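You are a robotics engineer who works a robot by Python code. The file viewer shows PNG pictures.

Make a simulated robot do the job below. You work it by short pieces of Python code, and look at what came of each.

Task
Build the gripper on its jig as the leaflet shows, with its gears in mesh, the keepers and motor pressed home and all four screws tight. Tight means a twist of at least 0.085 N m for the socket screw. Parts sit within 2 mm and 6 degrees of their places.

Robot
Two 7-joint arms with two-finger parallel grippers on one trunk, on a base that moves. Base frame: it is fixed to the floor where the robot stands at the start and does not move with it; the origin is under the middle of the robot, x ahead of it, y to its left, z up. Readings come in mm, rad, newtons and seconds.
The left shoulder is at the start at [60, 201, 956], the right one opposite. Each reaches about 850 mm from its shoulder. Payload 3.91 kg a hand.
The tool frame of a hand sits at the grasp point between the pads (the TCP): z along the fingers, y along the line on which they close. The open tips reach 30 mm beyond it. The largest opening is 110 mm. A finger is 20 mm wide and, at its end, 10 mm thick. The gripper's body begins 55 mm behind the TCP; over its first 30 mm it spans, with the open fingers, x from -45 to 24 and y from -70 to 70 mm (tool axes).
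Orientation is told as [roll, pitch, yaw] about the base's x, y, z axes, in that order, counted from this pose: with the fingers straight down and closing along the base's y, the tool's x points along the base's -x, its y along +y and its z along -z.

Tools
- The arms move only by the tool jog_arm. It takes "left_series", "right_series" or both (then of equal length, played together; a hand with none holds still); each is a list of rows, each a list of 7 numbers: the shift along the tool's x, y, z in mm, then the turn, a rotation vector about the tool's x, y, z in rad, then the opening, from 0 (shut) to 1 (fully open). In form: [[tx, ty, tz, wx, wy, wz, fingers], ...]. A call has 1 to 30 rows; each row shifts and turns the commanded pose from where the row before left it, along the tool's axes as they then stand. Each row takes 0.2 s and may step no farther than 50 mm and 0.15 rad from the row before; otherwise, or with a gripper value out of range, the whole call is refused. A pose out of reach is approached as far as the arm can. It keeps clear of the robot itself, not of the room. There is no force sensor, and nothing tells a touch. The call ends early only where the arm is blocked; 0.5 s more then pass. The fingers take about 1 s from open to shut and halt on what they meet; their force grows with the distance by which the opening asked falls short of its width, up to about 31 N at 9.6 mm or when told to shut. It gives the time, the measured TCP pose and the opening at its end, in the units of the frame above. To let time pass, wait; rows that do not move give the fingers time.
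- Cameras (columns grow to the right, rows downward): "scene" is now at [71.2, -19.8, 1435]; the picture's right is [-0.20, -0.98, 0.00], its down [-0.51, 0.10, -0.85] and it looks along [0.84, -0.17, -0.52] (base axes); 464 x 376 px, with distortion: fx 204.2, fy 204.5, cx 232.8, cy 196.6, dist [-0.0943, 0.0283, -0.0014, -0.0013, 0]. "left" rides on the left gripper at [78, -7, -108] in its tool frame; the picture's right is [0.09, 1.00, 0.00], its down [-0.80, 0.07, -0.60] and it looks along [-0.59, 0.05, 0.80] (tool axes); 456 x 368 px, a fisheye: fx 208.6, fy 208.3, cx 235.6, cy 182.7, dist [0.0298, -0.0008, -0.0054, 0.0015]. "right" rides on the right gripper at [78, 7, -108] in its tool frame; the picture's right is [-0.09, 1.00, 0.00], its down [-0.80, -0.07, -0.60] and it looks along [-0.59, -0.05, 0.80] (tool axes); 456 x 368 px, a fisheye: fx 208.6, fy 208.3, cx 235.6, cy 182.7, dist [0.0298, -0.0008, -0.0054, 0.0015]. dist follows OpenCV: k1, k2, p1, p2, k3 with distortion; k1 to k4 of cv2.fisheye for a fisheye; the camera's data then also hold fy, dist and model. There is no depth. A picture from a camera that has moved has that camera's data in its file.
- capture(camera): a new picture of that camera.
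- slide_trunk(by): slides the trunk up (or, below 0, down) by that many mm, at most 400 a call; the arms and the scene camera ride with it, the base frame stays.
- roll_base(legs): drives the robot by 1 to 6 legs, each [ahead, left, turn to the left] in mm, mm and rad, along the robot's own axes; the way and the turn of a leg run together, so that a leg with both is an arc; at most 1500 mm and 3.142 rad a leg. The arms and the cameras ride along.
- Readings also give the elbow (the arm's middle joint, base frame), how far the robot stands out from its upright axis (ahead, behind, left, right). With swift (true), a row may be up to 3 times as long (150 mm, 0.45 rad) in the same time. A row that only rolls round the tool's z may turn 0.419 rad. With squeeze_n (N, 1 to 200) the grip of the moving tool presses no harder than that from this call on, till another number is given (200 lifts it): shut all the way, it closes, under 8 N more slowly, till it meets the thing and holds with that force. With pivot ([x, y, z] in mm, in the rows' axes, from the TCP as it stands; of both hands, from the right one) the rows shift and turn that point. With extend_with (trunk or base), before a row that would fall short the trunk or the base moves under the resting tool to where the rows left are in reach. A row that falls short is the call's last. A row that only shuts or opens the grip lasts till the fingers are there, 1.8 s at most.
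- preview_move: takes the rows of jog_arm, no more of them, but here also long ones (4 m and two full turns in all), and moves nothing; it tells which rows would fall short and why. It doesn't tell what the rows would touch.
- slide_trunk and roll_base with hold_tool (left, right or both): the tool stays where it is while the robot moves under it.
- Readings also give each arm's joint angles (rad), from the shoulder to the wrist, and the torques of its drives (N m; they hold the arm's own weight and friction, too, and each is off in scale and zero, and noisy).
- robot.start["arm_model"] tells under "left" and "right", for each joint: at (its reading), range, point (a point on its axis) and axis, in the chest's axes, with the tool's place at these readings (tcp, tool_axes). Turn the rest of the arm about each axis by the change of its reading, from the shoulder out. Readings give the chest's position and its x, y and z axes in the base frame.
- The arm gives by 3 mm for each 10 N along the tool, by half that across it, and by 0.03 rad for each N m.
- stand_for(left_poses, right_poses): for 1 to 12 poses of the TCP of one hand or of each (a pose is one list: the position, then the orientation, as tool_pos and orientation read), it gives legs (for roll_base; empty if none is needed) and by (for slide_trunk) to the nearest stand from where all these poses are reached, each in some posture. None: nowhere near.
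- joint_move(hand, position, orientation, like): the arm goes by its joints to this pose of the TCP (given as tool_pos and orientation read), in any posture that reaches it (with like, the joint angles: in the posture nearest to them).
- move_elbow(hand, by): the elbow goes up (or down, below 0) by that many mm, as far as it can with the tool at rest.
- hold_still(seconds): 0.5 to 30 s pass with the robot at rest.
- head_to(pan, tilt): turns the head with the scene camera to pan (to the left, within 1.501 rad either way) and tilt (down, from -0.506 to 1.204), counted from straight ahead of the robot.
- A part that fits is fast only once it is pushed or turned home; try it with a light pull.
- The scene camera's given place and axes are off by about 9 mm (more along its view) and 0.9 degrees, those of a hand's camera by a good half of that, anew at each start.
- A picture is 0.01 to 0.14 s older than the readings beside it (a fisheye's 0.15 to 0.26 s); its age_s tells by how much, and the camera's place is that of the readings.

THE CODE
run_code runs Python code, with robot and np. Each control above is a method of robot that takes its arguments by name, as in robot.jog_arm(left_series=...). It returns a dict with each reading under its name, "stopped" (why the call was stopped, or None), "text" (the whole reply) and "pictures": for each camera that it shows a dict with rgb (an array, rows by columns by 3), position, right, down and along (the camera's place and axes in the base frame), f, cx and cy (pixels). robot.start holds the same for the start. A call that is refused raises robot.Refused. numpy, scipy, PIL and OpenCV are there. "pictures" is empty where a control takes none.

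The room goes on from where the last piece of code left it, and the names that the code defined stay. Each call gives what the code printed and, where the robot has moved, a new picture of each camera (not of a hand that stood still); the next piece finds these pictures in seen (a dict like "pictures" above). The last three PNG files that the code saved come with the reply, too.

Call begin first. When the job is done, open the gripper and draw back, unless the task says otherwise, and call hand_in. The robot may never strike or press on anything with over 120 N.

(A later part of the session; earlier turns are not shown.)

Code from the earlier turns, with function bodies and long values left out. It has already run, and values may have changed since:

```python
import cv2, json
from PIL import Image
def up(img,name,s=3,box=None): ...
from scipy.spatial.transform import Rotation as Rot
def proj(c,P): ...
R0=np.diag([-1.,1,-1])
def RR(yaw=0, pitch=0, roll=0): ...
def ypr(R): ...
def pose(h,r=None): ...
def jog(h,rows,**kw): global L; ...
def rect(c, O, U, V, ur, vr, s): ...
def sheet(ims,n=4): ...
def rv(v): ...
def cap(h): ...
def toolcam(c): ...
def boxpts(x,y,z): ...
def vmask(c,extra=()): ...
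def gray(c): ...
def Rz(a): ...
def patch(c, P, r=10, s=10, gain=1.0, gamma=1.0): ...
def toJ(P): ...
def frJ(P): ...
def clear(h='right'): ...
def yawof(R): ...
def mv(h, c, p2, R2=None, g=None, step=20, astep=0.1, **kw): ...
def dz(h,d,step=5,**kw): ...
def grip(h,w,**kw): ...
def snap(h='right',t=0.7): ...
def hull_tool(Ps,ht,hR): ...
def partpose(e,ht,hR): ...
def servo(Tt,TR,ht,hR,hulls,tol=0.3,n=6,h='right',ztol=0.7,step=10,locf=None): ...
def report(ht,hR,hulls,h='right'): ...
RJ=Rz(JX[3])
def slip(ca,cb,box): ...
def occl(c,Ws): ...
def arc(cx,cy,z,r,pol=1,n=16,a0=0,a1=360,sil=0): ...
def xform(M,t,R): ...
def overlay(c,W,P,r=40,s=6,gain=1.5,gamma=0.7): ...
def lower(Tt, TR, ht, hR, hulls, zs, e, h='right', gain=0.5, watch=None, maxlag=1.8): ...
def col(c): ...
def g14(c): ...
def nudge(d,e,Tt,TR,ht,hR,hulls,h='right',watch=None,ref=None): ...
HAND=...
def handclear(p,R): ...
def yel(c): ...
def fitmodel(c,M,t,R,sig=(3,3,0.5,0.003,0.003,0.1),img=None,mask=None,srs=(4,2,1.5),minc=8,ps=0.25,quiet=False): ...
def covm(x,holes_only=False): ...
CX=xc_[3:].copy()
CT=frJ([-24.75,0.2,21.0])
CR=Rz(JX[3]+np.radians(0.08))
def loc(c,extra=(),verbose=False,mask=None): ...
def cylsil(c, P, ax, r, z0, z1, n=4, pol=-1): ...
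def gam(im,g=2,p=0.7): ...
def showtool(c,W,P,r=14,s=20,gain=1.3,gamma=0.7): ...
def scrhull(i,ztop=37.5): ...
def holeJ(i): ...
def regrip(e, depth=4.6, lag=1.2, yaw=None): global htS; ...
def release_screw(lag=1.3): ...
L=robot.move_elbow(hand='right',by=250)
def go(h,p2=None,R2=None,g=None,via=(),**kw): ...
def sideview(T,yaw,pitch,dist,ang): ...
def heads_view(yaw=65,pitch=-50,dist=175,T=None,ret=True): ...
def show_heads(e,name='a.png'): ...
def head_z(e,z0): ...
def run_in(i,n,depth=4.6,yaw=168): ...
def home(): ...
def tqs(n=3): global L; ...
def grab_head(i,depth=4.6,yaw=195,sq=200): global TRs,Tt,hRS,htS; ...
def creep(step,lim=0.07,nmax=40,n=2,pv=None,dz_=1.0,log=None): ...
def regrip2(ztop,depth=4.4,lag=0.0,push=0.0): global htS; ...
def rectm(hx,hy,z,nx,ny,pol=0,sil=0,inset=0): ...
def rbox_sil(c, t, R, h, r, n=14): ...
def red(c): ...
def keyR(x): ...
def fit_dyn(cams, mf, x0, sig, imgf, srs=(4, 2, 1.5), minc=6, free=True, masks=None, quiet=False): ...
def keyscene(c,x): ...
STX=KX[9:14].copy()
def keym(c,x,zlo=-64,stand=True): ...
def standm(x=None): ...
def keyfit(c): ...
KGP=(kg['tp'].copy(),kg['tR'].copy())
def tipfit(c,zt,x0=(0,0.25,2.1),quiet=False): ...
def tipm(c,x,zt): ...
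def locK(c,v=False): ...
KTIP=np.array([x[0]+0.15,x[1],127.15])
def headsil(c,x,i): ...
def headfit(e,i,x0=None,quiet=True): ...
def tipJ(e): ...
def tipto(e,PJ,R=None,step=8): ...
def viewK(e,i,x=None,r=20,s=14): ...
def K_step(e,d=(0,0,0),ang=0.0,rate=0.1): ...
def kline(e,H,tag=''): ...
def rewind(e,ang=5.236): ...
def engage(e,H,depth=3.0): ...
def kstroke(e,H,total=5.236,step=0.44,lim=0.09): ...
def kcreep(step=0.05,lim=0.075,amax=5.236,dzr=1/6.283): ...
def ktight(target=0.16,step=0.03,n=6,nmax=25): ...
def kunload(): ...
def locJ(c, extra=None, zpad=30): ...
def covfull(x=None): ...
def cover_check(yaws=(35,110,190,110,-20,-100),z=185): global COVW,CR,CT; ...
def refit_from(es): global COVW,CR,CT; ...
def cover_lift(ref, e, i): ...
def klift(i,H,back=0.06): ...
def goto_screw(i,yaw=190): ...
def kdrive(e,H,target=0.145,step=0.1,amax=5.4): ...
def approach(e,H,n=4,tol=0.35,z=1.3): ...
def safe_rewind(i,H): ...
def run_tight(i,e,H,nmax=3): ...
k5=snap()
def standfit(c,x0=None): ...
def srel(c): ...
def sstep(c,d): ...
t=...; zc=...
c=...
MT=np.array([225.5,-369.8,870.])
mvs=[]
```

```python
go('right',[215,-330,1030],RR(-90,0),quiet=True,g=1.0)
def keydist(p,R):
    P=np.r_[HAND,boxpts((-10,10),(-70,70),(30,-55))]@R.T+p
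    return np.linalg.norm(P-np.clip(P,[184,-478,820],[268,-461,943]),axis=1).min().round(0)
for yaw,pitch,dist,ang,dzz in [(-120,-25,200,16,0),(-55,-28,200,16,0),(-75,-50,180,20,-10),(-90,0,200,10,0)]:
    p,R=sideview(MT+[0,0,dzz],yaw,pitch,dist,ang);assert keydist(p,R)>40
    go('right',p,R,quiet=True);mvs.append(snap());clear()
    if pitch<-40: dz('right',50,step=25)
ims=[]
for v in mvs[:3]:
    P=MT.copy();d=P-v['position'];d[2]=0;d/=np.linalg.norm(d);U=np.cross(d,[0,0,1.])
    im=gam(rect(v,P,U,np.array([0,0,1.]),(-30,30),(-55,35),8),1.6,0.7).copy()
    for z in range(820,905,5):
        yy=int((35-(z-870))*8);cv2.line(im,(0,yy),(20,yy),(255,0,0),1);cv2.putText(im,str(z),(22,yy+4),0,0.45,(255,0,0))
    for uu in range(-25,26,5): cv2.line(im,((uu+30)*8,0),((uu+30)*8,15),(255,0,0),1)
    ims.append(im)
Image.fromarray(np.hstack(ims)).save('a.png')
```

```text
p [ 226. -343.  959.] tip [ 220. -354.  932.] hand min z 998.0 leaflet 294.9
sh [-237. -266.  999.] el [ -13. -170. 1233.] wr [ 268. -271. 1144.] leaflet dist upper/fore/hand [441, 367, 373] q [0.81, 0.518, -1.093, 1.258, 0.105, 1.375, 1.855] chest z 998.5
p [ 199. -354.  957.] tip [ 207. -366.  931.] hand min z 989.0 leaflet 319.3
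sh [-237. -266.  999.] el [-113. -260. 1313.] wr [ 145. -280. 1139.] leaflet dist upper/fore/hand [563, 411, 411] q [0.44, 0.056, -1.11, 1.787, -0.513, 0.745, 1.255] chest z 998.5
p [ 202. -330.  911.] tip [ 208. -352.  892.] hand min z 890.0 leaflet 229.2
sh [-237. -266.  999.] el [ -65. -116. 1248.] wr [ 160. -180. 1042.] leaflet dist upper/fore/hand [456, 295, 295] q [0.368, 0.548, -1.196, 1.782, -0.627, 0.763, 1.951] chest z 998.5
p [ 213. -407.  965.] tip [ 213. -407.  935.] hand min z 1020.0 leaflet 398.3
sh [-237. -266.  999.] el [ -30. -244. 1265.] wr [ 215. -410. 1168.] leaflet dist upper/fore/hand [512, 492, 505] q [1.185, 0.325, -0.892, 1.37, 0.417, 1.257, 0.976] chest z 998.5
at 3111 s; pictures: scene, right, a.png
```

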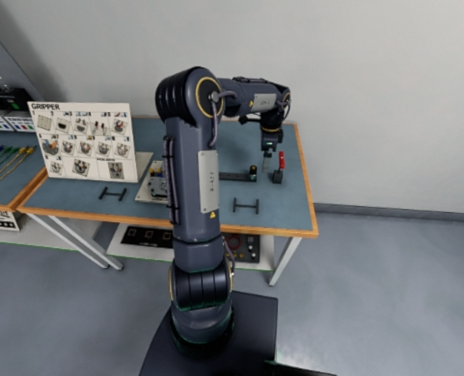

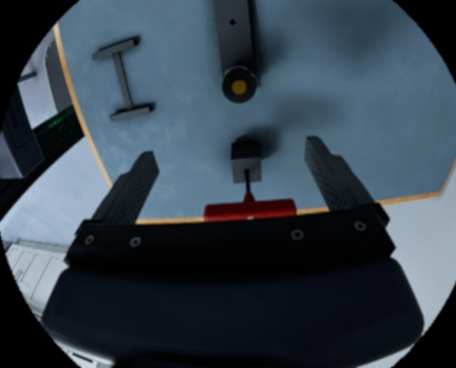

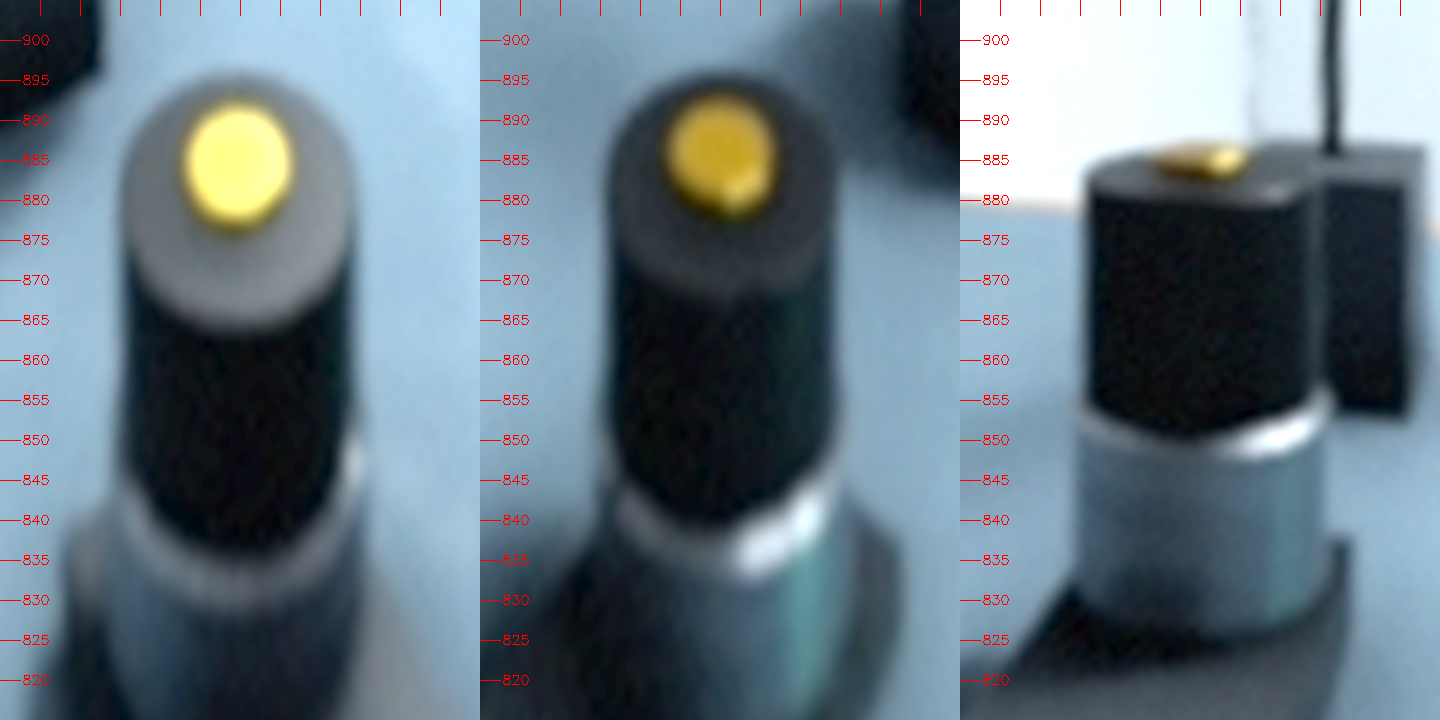

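```python
def motm(c,x,dims=None,parts='gtcb'):
    # x: base centre (3), tilt (2); dims: gold r, gold z, can r, can top z, gearbox r
    rg,zg,rc,zc,rb=MD if dims is None else dims
    t=np.array(x[:3]);R=rv([x[3],x[4],0]) if len(x)>3 else np.eye(3)
    return motm2(c,t,R,(rg,zg,rc,zc,rb),parts)
def motm2(c,t,R,dims,parts='gtcb'):
    rg,zg,rc,zc,rb=dims;ax=R[:,2];M=[]
    if 'g' in parts: M.append(xform(arc(0,0,zg,rg,0,24,sil=1),t,R))
    if 't' in parts: M.append(xform(arc(0,0,zc,rc,0,32,sil=1),t,R))
    if 'c' in parts: M.append(cylsil(c,t,ax,rc,36,zc-2,6,0))
    if 'b' in parts: M.append(cylsil(c,t,ax,rb,3,18,5,0))
    if 'o' in parts: M.append(xform(arc(0,0,0,rb,0,40,sil=2),t,R))
    return np.concatenate(M)
x,cs=fit_dyn(mvs,lambda c,x:motm(c,[x[0],x[1],831.5],x[2:]),[225.5,-369.8,6.5,54.5,14.6,52,16],[2,2,1,1,1,1,.5],col,minc=8)
print(x.round(2));MD=x[2:].copy();MB=np.array([x[0],x[1],831.5])
Image.fromarray(sheet([overlay(c,motm(c,MB,parts='gtcbo'),MB+[0,0,28],r=40,s=5,gain=1.6) for c in cs],4)).save('b.png')
home();clear()
hv1=heads_view(yaw=75,pitch=-52,dist=185,T=frJ([-20,0,25]))
home()
def sidepic(e,P,ur,vr,s):
    d=P-e['position'];d[2]=0;d/=np.linalg.norm(d);U=np.cross(d,[0,0,1.])
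    return gam(rect(e,P,U,np.array([0,0,1.]),ur,vr,s),1.5,0.7).copy()
Image.fromarray(sidepic(hv1,frJ([0,0,20]),(-130,130),(-70,50),5)).save('a.png');print(head_z(hv1,[32]*4))
```

```text
dyn n [49, 46, 45, 51] res 0.13
[ 226.11 -370.46    5.78   54.49   14.86   51.56   15.95]
jm [ 150.6 -260.3 1080.6] [0.2 0.2 0.1] [1.344, -0.112, -0.077, 1.471, -0.058, 1.438, 0.056] None
sh [-237. -266.  998.] el [-158. -282. 1326.] wr [ 151. -263. 1284.] leaflet dist upper/fore/hand [563, 439, 382] q [1.344, -0.112, -0.077, 1.471, -0.058, 1.438, 0.056] chest z 998.1
p [159. -81. 913.] tip [165. -58. 895.] hand min z 887.0 leaflet 206.4
sh [-237. -266.  999.] el [ -67. -248. 1290.] wr [ 118. -238. 1039.] leaflet dist upper/fore/hand [548, 362, 182] q [1.054, 0.199, -0.375, 1.977, 1.379, 0.871, -2.318] chest z 998.9
loc n (67, 74) res 0.055 0.335 d [ 1.84  0.47  0.15  1.28  1.65 -0.44] sd [0.18 0.09 0.08]
[np.float64(32.6), np.float64(32.74), nan, np.float64(32.45)]
at 3125 s; pictures: scene, right, b.png, a.png
```

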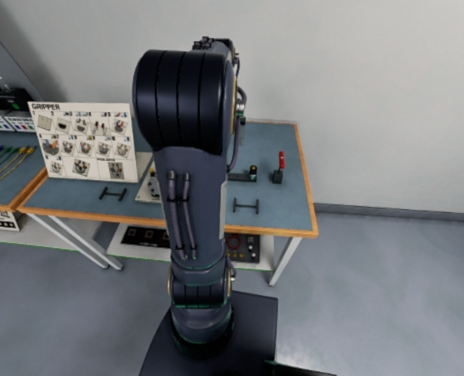

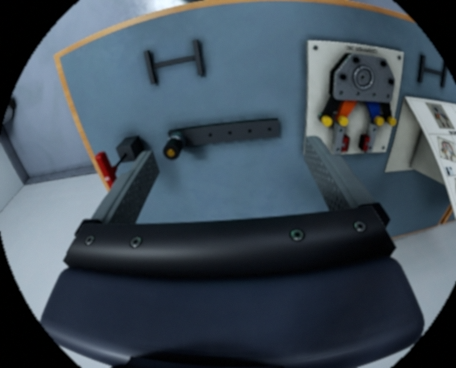

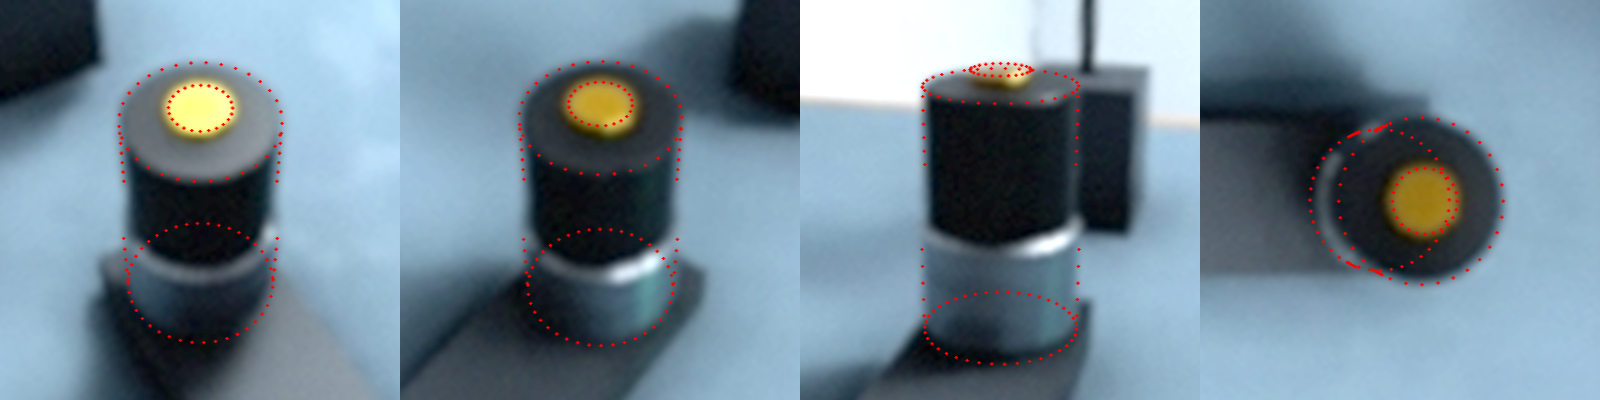

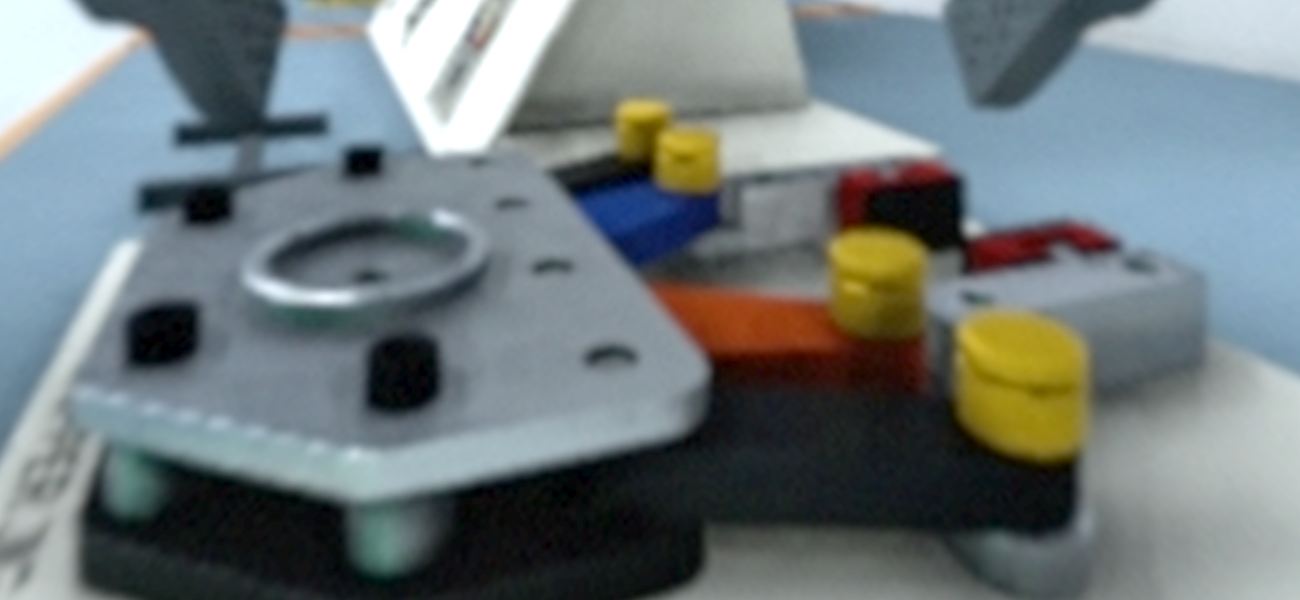

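```python
gR=RR(-90,0);hM=np.array([0,0.25,60.0])   # motor base in tool
def motfit(c,t0,parts='gtcb'):
    x,_=fit_dyn([c],lambda c,x:motm(c,[x[0],x[1],831.5],parts=parts),t0[:2],[2,2],col,minc=8,free=False);return np.r_[x,831.5]
gp=MB-gR@hM
go('right',gp+[0,0,90],gR,g=52/110,quiet=True);go('right',gp+[0,0,32],gR,quiet=True);c1=snap();mb=motfit(c1,MB);print(mb.round(2))
assert np.linalg.norm(mb-MB)<3
for k in range(4):
    mv('right',c1,mb-gR@hM,gR,step=8);c1=snap();mb=motfit(c1,mb);a=c1['tR'].T@(mb-c1['tp']);print(a.round(2),np.degrees(Rot.from_matrix(c1['tR']@gR.T).as_rotvec()).round(2))
    if np.hypot(a[0],a[1]-.25)<0.55: break
htM=a.copy();hRM=c1['tR'].T.copy()
grip('right',0);mg=snap();dz('right',6,step=2);dz('right',30,step=6);mbk=snap()
Image.fromarray(np.hstack([cv2.resize(gam(v['rgb'][100:215,185:275],1.6,.7),None,fx=5,fy=5,interpolation=cv2.INTER_CUBIC) for v in(c1,mg,mbk)])).save('a.png')
```

```text
dyn n [51] res 0.12
[ 226.13 -370.08  831.5 ]
dyn n [46] res 0.15
[-0.26  0.88 61.07] [-0.04 -0.15  0.12]
dyn n [49] res 0.05
[ 0.01  0.46 58.44] [0.01 0.36 0.15]
width 29.1
at 3139 s; pictures: scene, right, a.png
```

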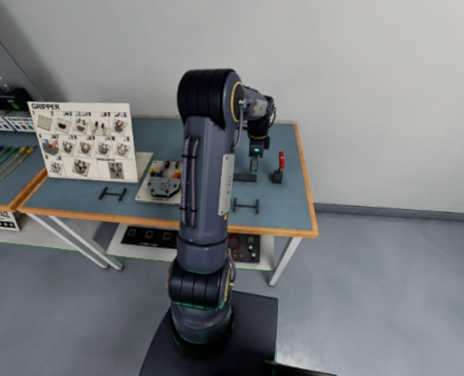

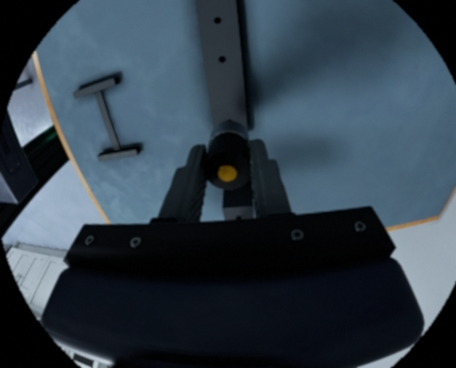

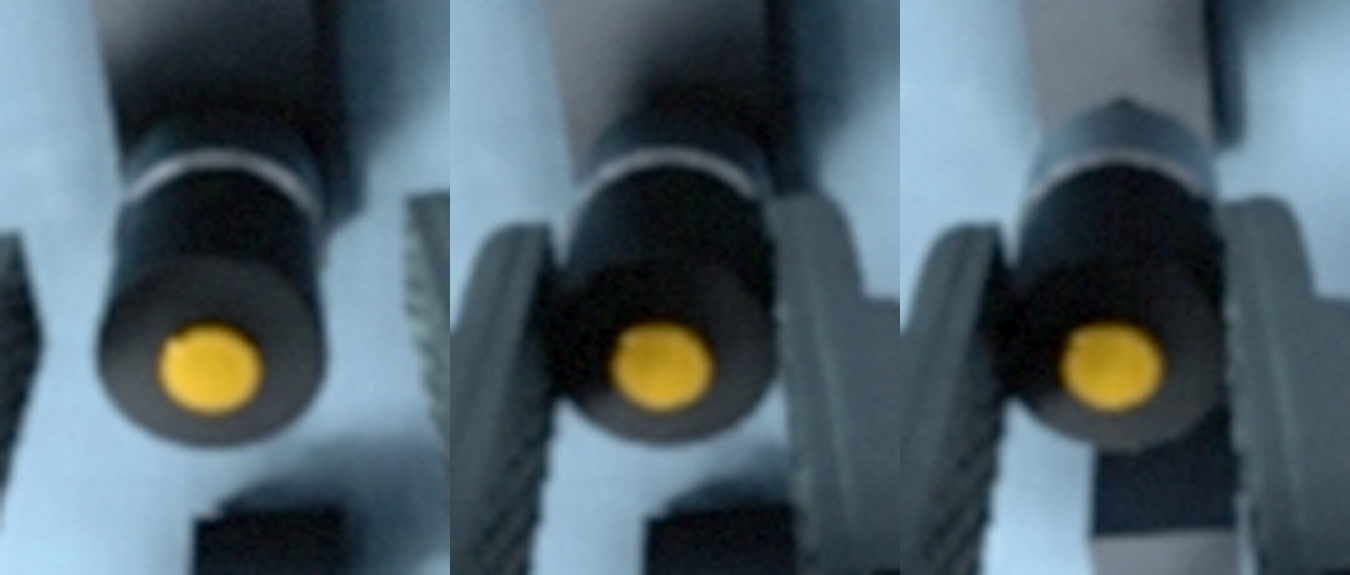

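```python
print(c1['tp'][2]-831.5,mg['tp'][2]-831.5,slip(c1,mg,(214,160,240,186)),slip(mg,mbk,(214,160,240,186)))
go('right',[226,-300,985],RR(-90,0),quiet=True)
s=cap('scene');P=pose('right')[0]+[0,0,-58]
ims=[patch(s,P,45,6,1.6,0.7)[0]]
go('right',frJ([45,-85,150]),RR(0,0),quiet=True);cw=snap()
def motin(c,z0,sz=0.4,parts='gtbo'):
    tc=toolcam(c)
    x,_=fit_dyn([tc],lambda c,x:motm2(c,np.array(x[:3]),rv([x[3],x[4],0])@hRM,MD,parts),[0,0.3,z0,0,0],[1,.5,sz,.002,.006],col,minc=8,free=False,masks=[vmask(c)]);return x
for v in(mg,mbk,cw): print(motin(v,58.6).round(3))
x=motin(cw,58.6)
im=showtool(cw,motm2(toolcam(cw),x[:3],rv([x[3],x[4],0])@hRM,MD,'gtbo'),np.array([0,0,28.]),r=45,s=6,gain=1.6)
Image.fromarray(np.hstack([ims[0],im])).save('a.png')
```

```text
58.44369646223299 59.93682474377863 [ 1.01 -0.29  0.96] [ 0.03 -0.06  1.  ]
dyn n [27] res 0.1
[-0.328  0.65  59.07   0.    -0.008]
dyn n [37] res 0.2
[-0.98   0.259 59.092  0.008 -0.02 ]
dyn n [41] res 0.1
[-1.488  0.15  60.496  0.007 -0.007]
dyn n [41] res 0.1
at 3144 s; pictures: scene, right, a.png
```

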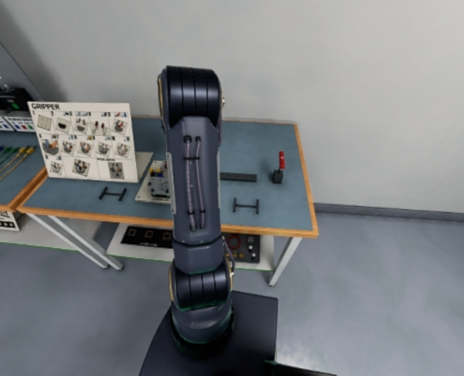

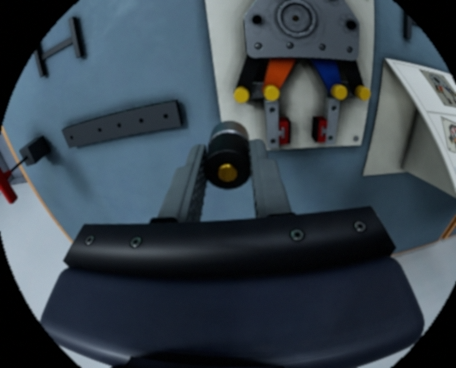

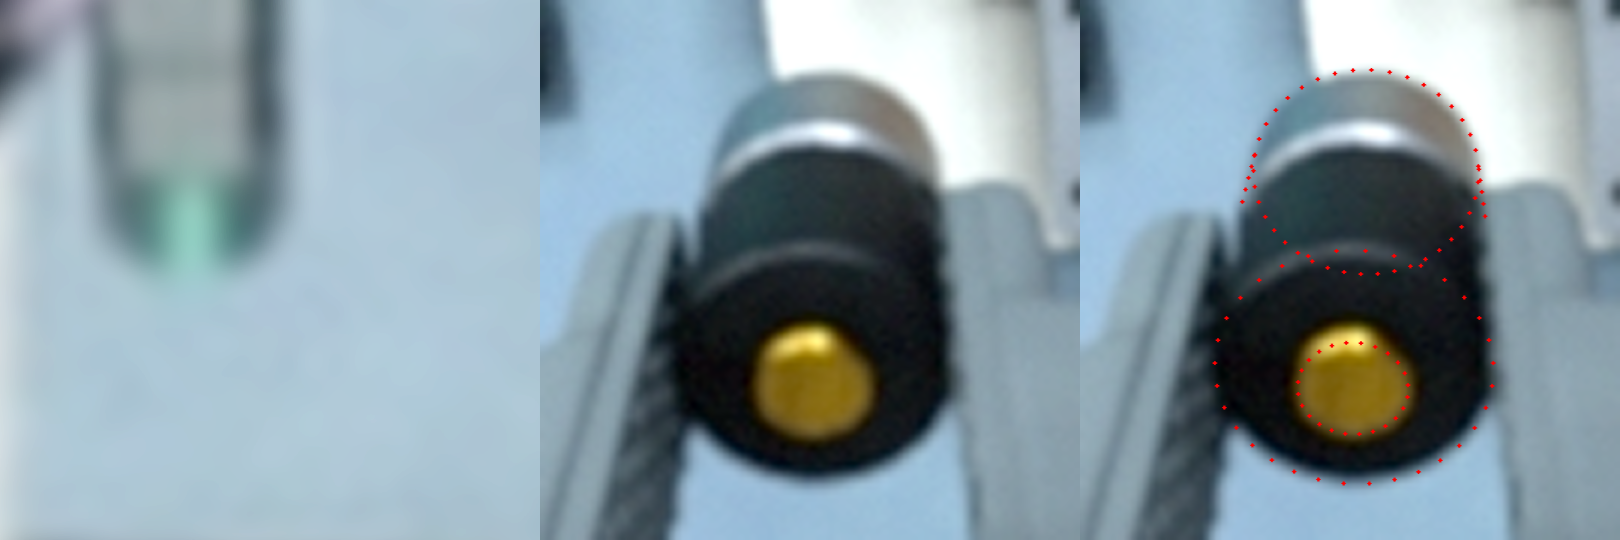

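```python
htM=np.array([-0.45,0.3,59.3])
MH=[np.r_[arc(0,0,0,17.5,1,16)[:,:3],arc(0,0,55,17,1,16)[:,:3]]]
MHT=hull_tool(MH,htM,hRM)
OCC3=[scrhull(i,32.5) for i in range(4)]
es=[]
for yaw in(10,100,185,100,-80):
    R=RR(yaw,0);p=frJ([-40,0,135])+Rz(np.radians(yaw))@np.array([30,-12,0])
    go('right',p,R,quiet=True);es.append(locJ(snap(),extra=MHT,zpad=0));print(es[-1]['n'],es[-1]['sd'][:3].round(2))
o=[]
for e in es:
    t2,R2=fitmodel(e,covm(CX),CT,CR,img=g14(e),minc=4,sig=(2,2,.05,.001,.001,.03),mask=vmask(e,MHT+occl(e,OCC3)),srs=(2.5,1.5,1.2));o.append([*t2[:2],yawof(R2)])
o=np.array(o);m=np.median(o,0);CT=np.array([m[0],m[1],CT[2]]);CR=Rz(np.radians(m[2]));COVW=xform(covm(CX),CT,CR);print('cover',toJ(CT).round(2),round(m[2],2),o.std(0).round(2))
Tt=CT+CR@np.array([-29.15,-10.8,6.0]);print(toJ(Tt).round(2))
# motor frame: keep upright, hand yaw 100
TRm=Rz(np.radians(190))
R2=TRm@hRM.T;print(ypr(R2))
go('right',frJ([-54,-10,135]),RR(10,0),quiet=True);go('right',Tt+[0,0,35]-R2@htM,R2,quiet=True);clear()
e=servo(Tt+[0,0,18],TRm,htM,hRM,MH,tol=0.3,n=4)
```

```text
124 [0.22 0.21 0.1 ]
88 [0.23 0.21 0.13]
93 [0.22 0.2  0.11]
85 [0.22 0.21 0.12]
long way round
99 [0.22 0.2  0.15]
fit n 85/144 res 0.21 d [-0.22 -0.16  0.  ] [-0.   -0.   -0.72]
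fit n 65/144 res 0.22 d [-0.34 -0.55  0.  ] [-0.   -0.   -0.77]
fit n 68/144 res 0.29 d [-0.38 -0.27 -0.  ] [ 0.   -0.   -0.69]
fit n 64/144 res 0.21 d [-0.34 -0.26  0.  ] [ 0.    0.   -0.69]
fit n 72/144 res 0.19 d [-0.2  -0.44 -0.  ] [-0.   -0.01 -0.8 ]
cover [-25.3   -0.27  21.  ] -0.84 [0.07 0.14 0.04]
[-54.61 -10.62  27.  ]
[100.154   0.014  -0.355]
sh [-237. -264. 1000.] el [ -68. -249. 1292.] wr [ 123.  -42. 1158.] leaflet dist upper/fore/hand [550, 240, 165] q [1.091, 0.192, 0.333, 1.604, -0.347, 1.122, -0.916] chest z 999.7
 err [-1.32  0.61 17.99] deg [-0.07  0.07 -0.47] sd [0.18 0.14 0.15]
 err [ 0.66  0.21 -0.2 ] deg [-0.05 -0.29  0.02] sd [0.15 0.11 0.12]
 err [0.18 0.28 0.59] deg [0.34 0.3  0.04] sd [0.17 0.11 0.13]
 err [ 0.3  -0.18 -0.68] deg [-0.15 -0.15  0.04] sd [0.15 0.11 0.12]
 err [-0.21 -0.08  0.15] deg [-0.16 -0.2   0.03] sd [0.15 0.11 0.12]
at 3176 s; pictures: scene, right
```

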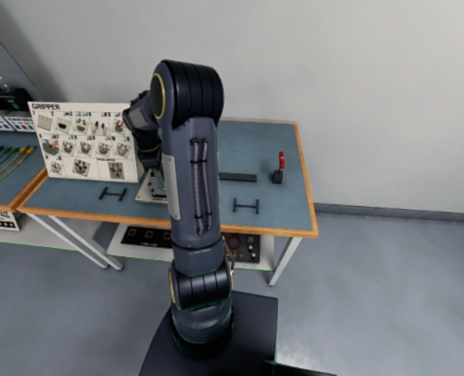

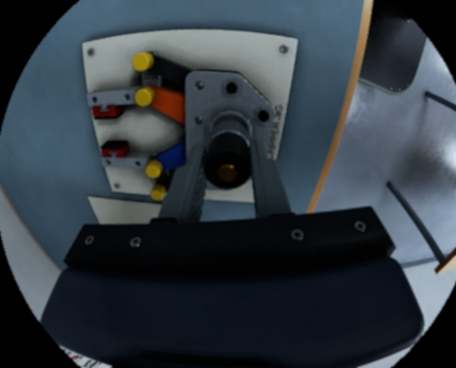

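```python
e=lower(Tt,TRm,htM,hRM,MH,[15,13,11.5,10,8.5,7,5.5,4,2.5,1,-0.5,-2],e,watch=[(214,160,240,186)],maxlag=1.7)
print(L['right_joint torques'])
up(gam(e['rgb'],1.6,.7),'a.png',6,(170,80,290,200))
```

```text
cmd z 15.0 err [-0.56 -0.38 15.2 ] deg [-0.16 -0.16  0.03] [array([-0.  , -0.04,  1.  ])] w 29.1
 cmd z 13.0 err [-0.04  0.32 12.93] deg [-0.15 -0.17  0.04] [array([ 0.03, -0.  ,  0.99])] w 29.1
 cmd z 11.5 err [ 0.45 -0.06 11.14] deg [-0.14 -0.2   0.03] [array([ 0.04, -0.01,  0.99])] w 29.1
 cmd z 10.0 err [ 0.21 -0.28  9.84] deg [-0.15 -0.18  0.03] [array([ 0.01, -0.01,  0.99])] w 29.1
 cmd z 8.5 err [-0.06  0.55  8.54] deg [-0.18 -0.15  0.03] [array([0.01, 0.01, 0.99])] w 29.1
 cmd z 7.0 err [-0.36  0.3   7.09] deg [-0.15 -0.19  0.04] [array([0.02, 0.  , 0.99])] w 29.1
 cmd z 5.5 err [-0.41  0.2   5.79] deg [-0.12 -0.18  0.04] [array([-0.  ,  0.02,  0.99])] w 29.1
 cmd z 4.0 err [ 0.02 -0.05  3.87] deg [-0.13 -0.18  0.03] [array([0.02, 0.  , 0.99])] w 29.1
 cmd z 2.5 err [-0.18 -0.07  2.53] deg [-0.08 -0.19  0.04] [array([0.  , 0.02, 0.99])] w 29.1
 cmd z 1.0 err [0.33 0.02 1.13] deg [-0.1  -0.12  0.03] [array([0.02, 0.02, 0.99])] w 29.1
 cmd z -0.5 err [ 0.18  0.07 -0.27] deg [-0.08 -0.2   0.03] [array([0.02, 0.02, 0.99])] w 29.1
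 cmd z -2.0 err [ 0.06  0.11 -1.65] deg [-0.09 -0.21  0.04] [array([0.01, 0.02, 0.99])] w 29.1
[-1.03, -8.99, 2.35, -4.37, -0.08, 0.21, 0.0]
at 3191 s; pictures: scene, right, a.png
```

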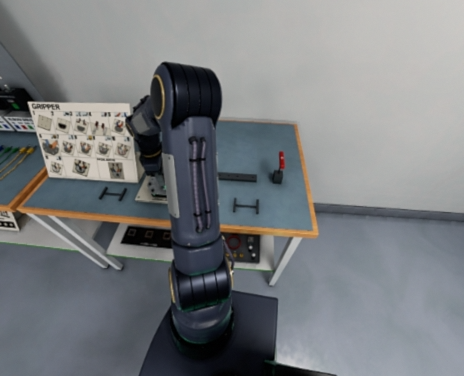

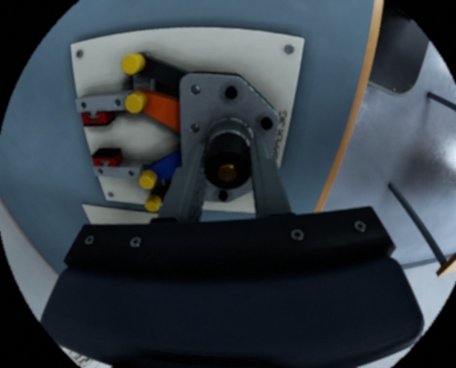

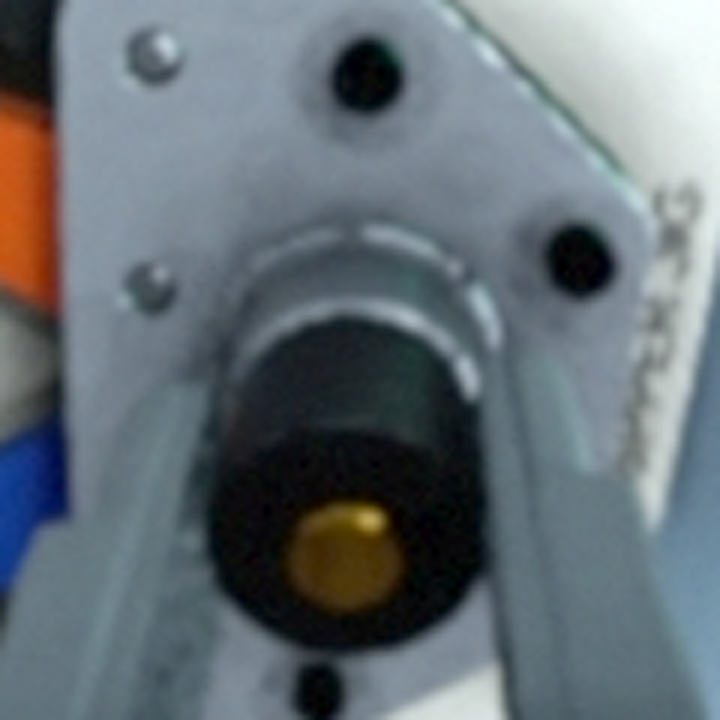

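```python
ref=e;zc=-2.0
for k in range(8):
    e=nudge([0,0,-1.5],e,Tt,TRm,htM,hRM,MH,watch=[(214,160,240,186)],ref=ref);zc-=1.5;print('   cmd',zc,L['right_joint torques'])
    if e['err'][2]-zc>5: break
up(gam(e['rgb'],1.6,.7),'a.png',6,(170,80,290,200))
```

```text
nudge [0, 0, -1.5] err [ 0.07  0.52 -2.42] deg [-0.04  0.21  0.  ] [array([ 0.02, -0.01,  1.  ])]
   cmd -3.5 [-0.93, -7.95, 2.07, -3.24, 0.01, 0.29, -0.02]
 nudge [0, 0, -1.5] err [ 0.09  0.52 -2.41] deg [-0.04  0.21  0.  ] [array([ 0.01, -0.02,  1.  ])]
   cmd -5.0 [-0.88, -7.68, 2.01, -3.13, 0.05, 0.21, 0.03]
 nudge [0, 0, -1.5] err [ 0.08  0.52 -2.42] deg [-0.04  0.2   0.  ] [array([ 0.02, -0.02,  0.99])]
   cmd -6.5 [-0.74, -6.2, 1.41, -2.32, 0.06, 0.13, 0.02]
 nudge [0, 0, -1.5] err [ 0.1   0.53 -2.39] deg [-0.04  0.2   0.  ] [array([ 0.02, -0.01,  0.99])]
   cmd -8.0 [-0.46, -5.82, 1.32, -2.0, 0.05, 0.12, 0.04]
at 3196 s; pictures: scene, a.png
```

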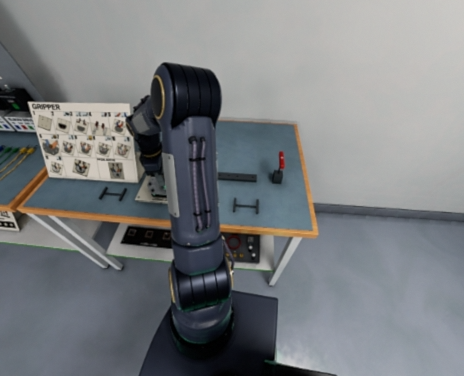

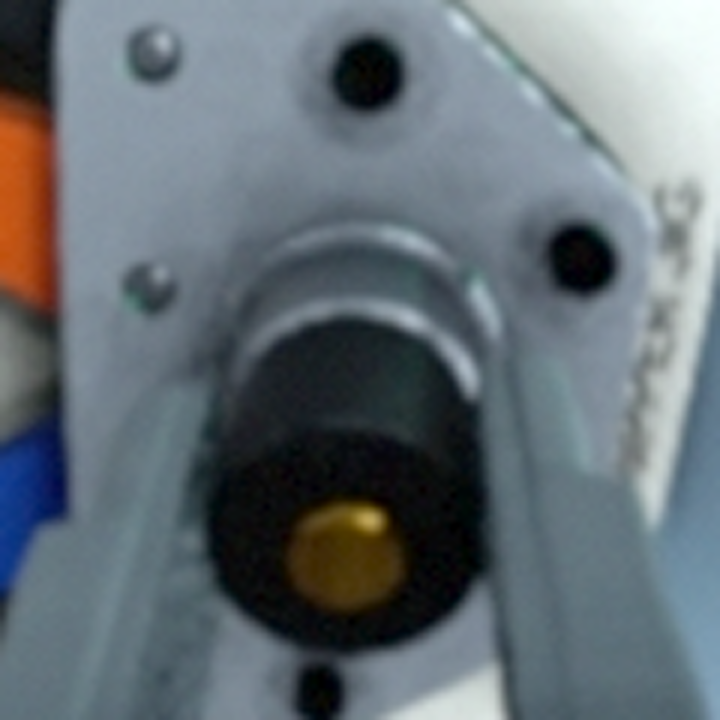

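```python
for k in range(4):
    e=nudge([0,0,-2.2],e,Tt,TRm,htM,hRM,MH,watch=[(214,160,240,186)],ref=ref);zc-=2.2;print('   cmd %.1f'%zc,L['right_joint torques'])
    if L['stopped']: break
lag=e['err'][2]-zc;print('lag',lag)
dz('right',lag-0.8,step=3);e=report(htM,hRM,MH);print(L['right_joint torques'])
```

```text
 nudge [0, 0, -2.2] err [ 0.09  0.53 -2.44] deg [-0.04  0.18  0.  ] [array([ 0.  , -0.  ,  0.99])]
   cmd -10.2 [-0.48, -4.55, 0.78, -1.07, 0.12, 0.04, 0.03]
 nudge [0, 0, -2.2] err [ 0.14  0.54 -2.42] deg [-0.03  0.12  0.  ] [array([-0.01,  0.  ,  0.99])]
   cmd -12.4 [-0.6, -3.72, 0.57, -0.33, 0.12, -0.06, 0.05]
 nudge [0, 0, -2.2] err [ 0.28  0.55 -2.49] deg [ 0.04 -0.1   0.  ] [array([-0.19,  0.02,  0.99])]
   cmd -14.6 [-0.34, -1.66, 0.41, 1.5, 0.47, 0.16, 0.0]
 nudge [0, 0, -2.2] err [ 0.38  0.59 -2.5 ] deg [ 0.05 -0.19 -0.01] [array([-0.2 ,  0.1 ,  0.99])]
   cmd -16.8 [-0.2, -0.6, -0.07, 2.01, 0.48, 0.11, 0.04]
lag 14.298525586914181
part in jig [-54.27 -10.03  24.52] rot [   0.17    0.02 -170.03] w 29.1
[-1.06, -8.05, 2.31, -3.34, 0.22, 0.51, 0.0]
at 3202 s; pictures: scene
```

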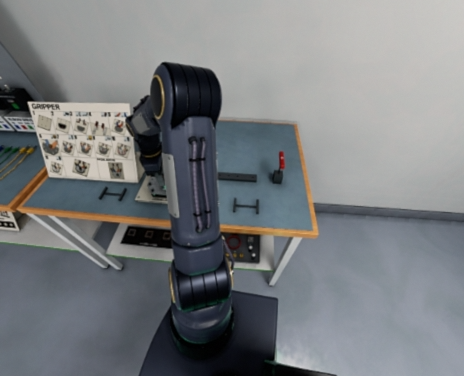

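```python
def botm(c,x):
    return xform(arc(0,0,x[0],MD[4],0,40,sil=2),MB,np.eye(3))
for k in range(3):
    x,_=fit_dyn([cs[k]],botm,[2.0],[2],col,minc=5,free=False,srs=(2.5,1.5));print('gearbox bottom above my zero',x)
ref=locJ(snap(),extra=MHT,zpad=0);print(toJ(partpose(ref,htM,hRM)[0]).round(2),L['right_joint torques'])
def track(ref,e,Ps,r=6):
    out=[]
    for P in Ps:
        ua=proj(ref,P)[0];ub=proj(e,P)[0];x0,y0=np.round(ua).astype(int)
        s=slip(ref,e,(x0-r,y0-r,x0+r+1,y0+r+1))
        if s is None or s[2]<0.85: out.append(None);continue
        g=proj(e,P+[0,0,1.])[0]-ub;out.append((round(float((ua+s[:2]-ub)@g/(g@g)),1),round(float(np.linalg.norm(g)),2)))
    return out
Ps=[frJ([*holeJ(0),30]),frJ([*holeJ(1),30]),CT+CR@np.array([0,-17.5,6]),CT+CR@np.array([0,-50,6])]
for k in range(3):
    dz('right',1.2);e=locJ(snap(),extra=MHT,zpad=0)
    print(toJ(partpose(e,htM,hRM)[0]).round(2),L['right_joint torques'],'cover rise',track(ref,e,Ps),'in-picture shift',slip(ref,e,(222,84,242,104)),slip(ref,e,(255,112,275,132)))
```

```text
dyn n [10] res 0.15
gearbox bottom above my zero [3.131]
dyn n [9] res 0.18
gearbox bottom above my zero [2.863]
dyn n [13] res 0.11
gearbox bottom above my zero [3.009]
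[-54.3  -10.06  24.48] [-1.35, -8.07, 2.27, -3.07, 0.21, 0.54, 0.02]
[-54.32 -10.31  24.47] [-0.75, -8.73, 1.66, -3.71, -0.17, 0.51, 0.04] cover rise [(-1.3, 0.29), (-0.6, 0.48), (-0.1, 0.51), (-0.6, 0.36)] in-picture shift [ 0.02 -0.01  1.  ] [ 0.04 -0.05  1.  ]
[-54.34 -10.32  24.46] [-1.11, -9.63, 2.23, -4.62, -0.06, 0.27, 0.01] cover rise [(-1.4, 0.28), (-0.6, 0.48), (-0.2, 0.51), (-0.6, 0.36)] in-picture shift [ 0.02 -0.03  1.  ] [ 0.02 -0.05  1.  ]
[-54.43 -10.35  24.9 ] [-1.41, -10.89, 2.89, -5.11, 0.11, 0.47, 0.04] cover rise [(-1.0, 0.28), (-0.2, 0.47), (0.2, 0.51), (0.1, 0.36)] in-picture shift [-0.04 -0.    1.  ] [-0.02 -0.08  1.  ]
at 3206 s; pictures: scene
```

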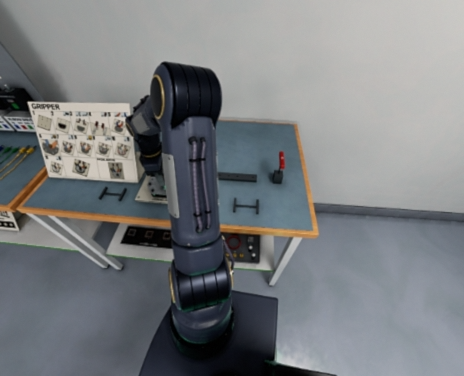

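```python
dz('right',1.2);e=locJ(snap(),extra=MHT,zpad=0)
print(toJ(partpose(e,htM,hRM)[0]).round(2),L['right_joint torques'],'cover rise',track(ref,e,Ps),'in-picture shift',slip(ref,e,(222,84,242,104)),slip(ref,e,(255,112,275,132)))
dz('right',-3.2,step=1);e=locJ(snap(),extra=MHT,zpad=0)
print(toJ(partpose(e,htM,hRM)[0]).round(2),L['right_joint torques'],'cover rise',track(ref,e,Ps))
```

```text
[-54.37 -10.34  26.05] [-1.34, -10.7, 3.23, -5.08, 0.09, 0.48, 0.04] cover rise [(0.2, 0.28), (1.0, 0.47), None, (1.4, 0.35)] in-picture shift [-0.07 -0.01  1.  ] [-0.02 -0.06  1.  ]
[-54.3  -10.38  24.53] [-1.25, -10.07, 2.7, -5.29, -0.08, 0.13, 0.06] cover rise [(-1.5, 0.28), (-0.7, 0.48), None, (-0.0, 0.35)]
at 3209 s; pictures: scene
```

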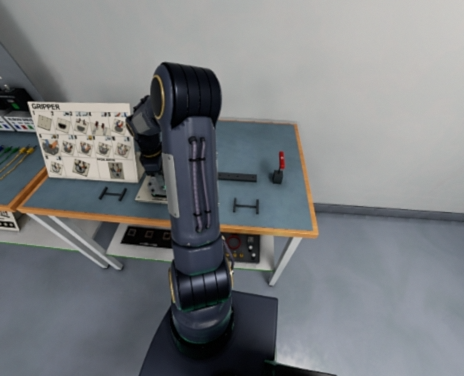

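```python
grip('right',44);dz('right',45,step=8)
MOT=np.array([-54.4,-10.4])
OCC3=[scrhull(i,32.5) for i in range(4)]+[np.r_[arc(*MOT,27,17.5,1,16)[:,:3],arc(*MOT,81,16.5,1,16)[:,:3]]@RJ.T+frJ([0,0,0])]
grip('right',0)
R=RR(100,0);tt=np.array([0,0.25,30.]);T=frJ([*MOT,79.0]);TR_=Rz(np.radians(100));hR_=R0.T
e=servo(T+[0,0,5],TR_,tt,hR_,[],tol=0.7,n=2,ztol=1.5)
zc=partpose(e,tt,hR_)[0][2]-T[2];print(L['right_joint torques'])
for d in(3,3,3,4,4,4,3):
    e=nudge([0,0,-d],e,T,TR_,tt,hR_,[]);zc-=d;print('  cmd %.1f'%zc,L['right_joint torques'])
    if L['stopped']: break
dz('right',-zc+3,step=3);dz('right',25,step=8)
```

```text
width 44.3
width 0.0
 err [-1.38 -0.85 15.9 ] deg [ 0.31 -0.22  0.24] sd [0.17 0.13 0.14]
 err [ 0.48  0.04 -0.39] deg [-0.25 -0.22  0.24] sd [0.18 0.13 0.15]
[-1.07, -9.03, 2.25, -4.79, 0.0, 0.06, 0.0]
 nudge [0, 0, -3] err [ 0.81 -0.21  1.64] deg [-0.25 -0.25  0.25] 
  cmd 1.6 [-1.22, -8.84, 2.32, -4.55, -0.03, 0.05, -0.03]
 nudge [0, 0, -3] err [ 0.55 -0.26  0.41] deg [-0.18 -0.3   0.25] 
  cmd -1.4 [-0.89, -7.71, 1.63, -3.76, -0.01, 0.09, 0.04]
 nudge [0, 0, -3] err [ 0.57 -0.28  0.34] deg [-0.13 -0.32  0.26] 
  cmd -4.4 [-0.38, -6.0, 1.02, -2.94, -0.18, -0.16, 0.06]
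 nudge [0, 0, -4] err [ 0.58 -0.25  0.33] deg [-0.1  -0.5   0.26] 
  cmd -8.4 [-0.31, -3.57, 0.12, -1.5, -0.07, -0.33, -0.01]
 nudge [0, 0, -4] err [ 0.72 -0.27  0.4 ] deg [-0.01 -0.61  0.26] 
  cmd -12.4 [0.21, -1.16, -0.46, 0.12, 0.04, -0.41, 0.03]
 nudge [0, 0, -4] err [ 0.8  -0.27  0.42] deg [ 0.06 -0.74  0.26] 
  cmd -16.4 [0.55, 1.04, -1.29, 2.05, 0.08, -0.47, 0.04]
 nudge [0, 0, -3] err [ 0.76 -0.24  0.36] deg [ 0.09 -0.85  0.27] 
  cmd -19.4 [0.77, 2.98, -2.03, 3.18, 0.1, -0.56, 0.02]
at 3228 s; pictures: scene, right
```

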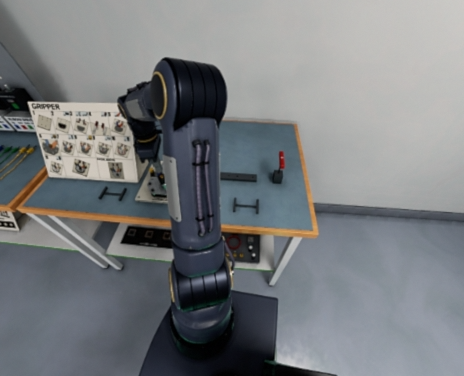

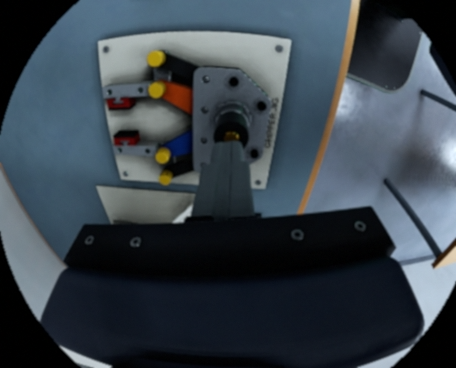

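```python
dz('right',20,step=10)
KEEP=[np.array(v) for v in[(24.6,-71.5),(25,-39),(25,39),(24.6,71.5)]]
def keepfit(e,xy,z=31.0,free_z=False):
    x,_=fit_dyn([e],lambda c,x:xform(arc(0,0,0,x[2],0,32,sil=1),frJ([x[0],x[1],z]),RJ),[*xy,7.9],[2,2,.3],yel,minc=8,free=False,srs=(3,2,1.2),quiet=True);return x
def pull_keeper(k,yaw=90):
    R=RR(yaw,0);h=np.array([0,0.25,22.0]);xy=KEEP[k];p=frJ([*xy,31])-R@h
    print('keeper',k,'leaflet',handclear(p,R))
    q=pose('right')[0];go('right',[p[0],p[1],max(q[2],frJ([0,0,125])[2])],R,g=27/110,quiet=True);go('right',p+[0,0,18],R,quiet=True)
    e=loc(snap(),[]);x=keepfit(e,xy);print(' at',x.round(2));assert np.linalg.norm(x[:2]-xy)<2
    top=frJ([x[0],x[1],31])
    for i in range(4):
        mv('right',e,top-R@h,R,step=5);e=loc(snap(),[]);a=e['tR'].T@(top-e['tp'])
        if np.hypot(a[0],a[1]-.25)<0.5 and abs(a[2]-22)<0.7: break
    print(' in tool',a.round(2));grip('right',0,squeeze_n=15)
    ref=loc(snap(),[]);s=np.sign(xy[1]);other=KEEP[{0:1,1:0,2:3,3:2}[k]]
    Ps=[frJ([*other,31]),frJ([49,39*s,21]),frJ([89,39*s,21]),frJ([75,24*s,21]),frJ([5,(62 if abs(xy[1])>50 else 28)*s,21])]
    for i in range(2):
        dz('right',1.2);e=loc(snap(),[]);print(' hand rise %.2f'%(e['tp'][2]-ref['tp'][2]),'rise of other keeper, finger holes, pad, arm',track(ref,e,Ps,7),L['right_joint torques'][1:4])
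    up_=e
    dz('right',-3.2,step=1);e=loc(snap(),[]);print(' back %.2f'%(e['tp'][2]-ref['tp'][2]),track(ref,e,Ps,7))
    return ref,up_,e
r0,u0,b0=pull_keeper(0)
Image.fromarray(np.hstack([cv2.resize(gam(v['rgb'][90:215,110:330],1.4,.8),None,fx=3.5,fy=3.5,interpolation=cv2.INTER_CUBIC) for v in(r0,u0)])).save('a.png')
```

```text
keeper 0 leaflet 151.4
 at [ 25.06 -72.27   7.58]
 in tool [ 0.2   0.25 21.32]
width 14.9
 hand rise 0.47 rise of other keeper, finger holes, pad, arm [(0.4, 0.83), (0.2, 0.77), (-0.2, 0.79), (0.3, 0.79), (0.4, 0.7)] [-10.73, 1.89, -4.75]
 hand rise 1.12 rise of other keeper, finger holes, pad, arm [(0.6, 0.82), (0.4, 0.76), (0.0, 0.79), (0.6, 0.78), (0.4, 0.69)] [-10.67, 1.95, -4.78]
 back -0.05 [(0.1, 0.84), (-0.0, 0.77), (-0.1, 0.8), (-0.0, 0.79), (-0.1, 0.7)]
at 3243 s; pictures: scene, right, a.png
```

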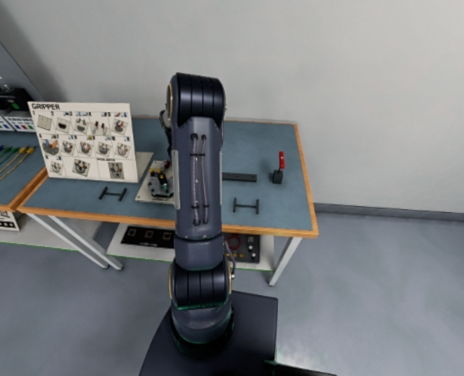

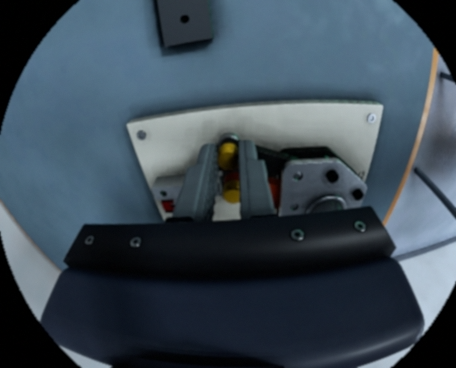

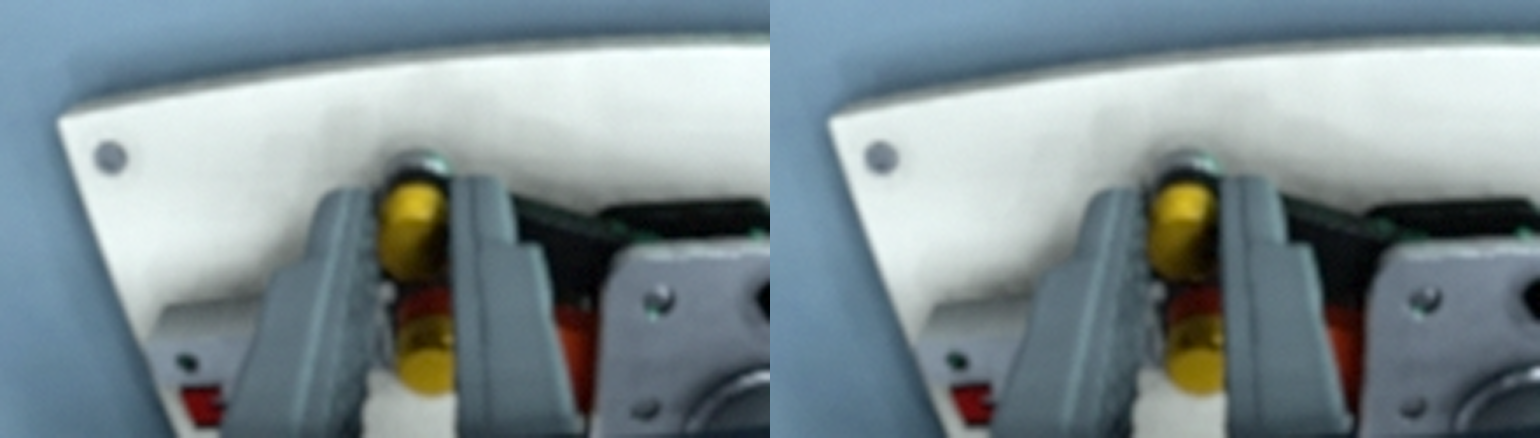

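```python
def verdict(r,u,k):
    # in-picture shift of what lies under the keeper, against the shift it would show if it had stayed behind
    xy=KEEP[k];P=frJ([xy[0],xy[1]-8.5,12]);ua=proj(r,P)[0];ub=proj(u,P)[0];x0,y0=np.round(ua).astype(int)
    print(' under keeper: seen shift',slip(r,u,(x0-5,y0-6,x0+6,y0+3)),'if left behind',(ub-ua).round(2))
verdict(r0,u0,0)
res={}
for k in(1,2,3):
    grip('right',27);dz('right',40,step=8)
    res[k]=pull_keeper(k);verdict(res[k][0],res[k][1],k)
grip('right',27,squeeze_n=200);dz('right',60,step=8)
Image.fromarray(np.vstack([np.hstack([cv2.resize(gam(v['rgb'][100:215,130:310],1.4,.8),None,fx=4,fy=4,interpolation=cv2.INTER_CUBIC) for v in res[k][:2]]) for k in(1,2,3)])).save('a.png')
```

```text
under keeper: seen shift [ 0.27 -0.2   0.99] if left behind [-0.48 -0.08]
width 26.9
keeper 1 leaflet 118.9
 at [ 25.35 -39.12   7.32]
 in tool [ 0.14  0.08 21.93]
width 15.3
 hand rise 0.46 rise of other keeper, finger holes, pad, arm [(-0.8, 0.51), (-0.1, 0.7), (-0.1, 0.78), (-0.2, 0.77), (-0.1, 0.7)] [-10.64, 2.53, -4.61]
 hand rise 1.59 rise of other keeper, finger holes, pad, arm [(1.2, 0.5), (1.6, 0.69), (1.5, 0.77), (1.3, 0.77), (1.4, 0.69)] [-11.13, 2.21, -4.58]
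 back -0.05 [(0.1, 0.51), (0.1, 0.7), (-0.0, 0.79), (-0.2, 0.78), (0.1, 0.7)]
 under keeper: seen shift [0.26 0.24 0.95] if left behind [ 0.15 -0.82]
width 27.1
keeper 2 leaflet 40.9
 at [24.96 40.46  7.53]
 in tool [-0.04  0.27 21.93]
width 15.3
 hand rise 0.38 rise of other keeper, finger holes, pad, arm [(-0.2, 0.82), (-0.3, 0.68), (-0.1, 0.77), (-0.1, 0.72), (0.1, 0.58)] [-11.82, 2.68, -5.18]
 hand rise 1.94 rise of other keeper, finger holes, pad, arm [(1.9, 0.81), (2.0, 0.67), (1.7, 0.76), (1.9, 0.7), (3.2, 0.57)] [-12.01, 2.96, -4.97]
 back 0.00 [(-0.4, 0.83), (-0.4, 0.69), (-0.4, 0.78), (-0.6, 0.72), (0.1, 0.58)]
 under keeper: seen shift [ 1.77 -1.09  0.98] if left behind [-0.29 -1.36]
width 27.2
keeper 3 leaflet 8.4
 at [24.81 75.01  6.87]
Traceback (most recent call last):
  File "code224", line 9, in <module>
    res[k]=pull_keeper(k);verdict(res[k][0],res[k][1],k)
           ~~~~~~~~~~~^^^
  File "code223", line 9, in pull_keeper
    e=loc(snap(),[]);x=keepfit(e,xy);print(' at',x.round(2));assert np.linalg.norm(x[:2]-xy)<2
                                                                    ^^^^^^^^^^^^^^^^^^^^^^^^^^
AssertionError
at 3278 s; pictures: scene, right
```

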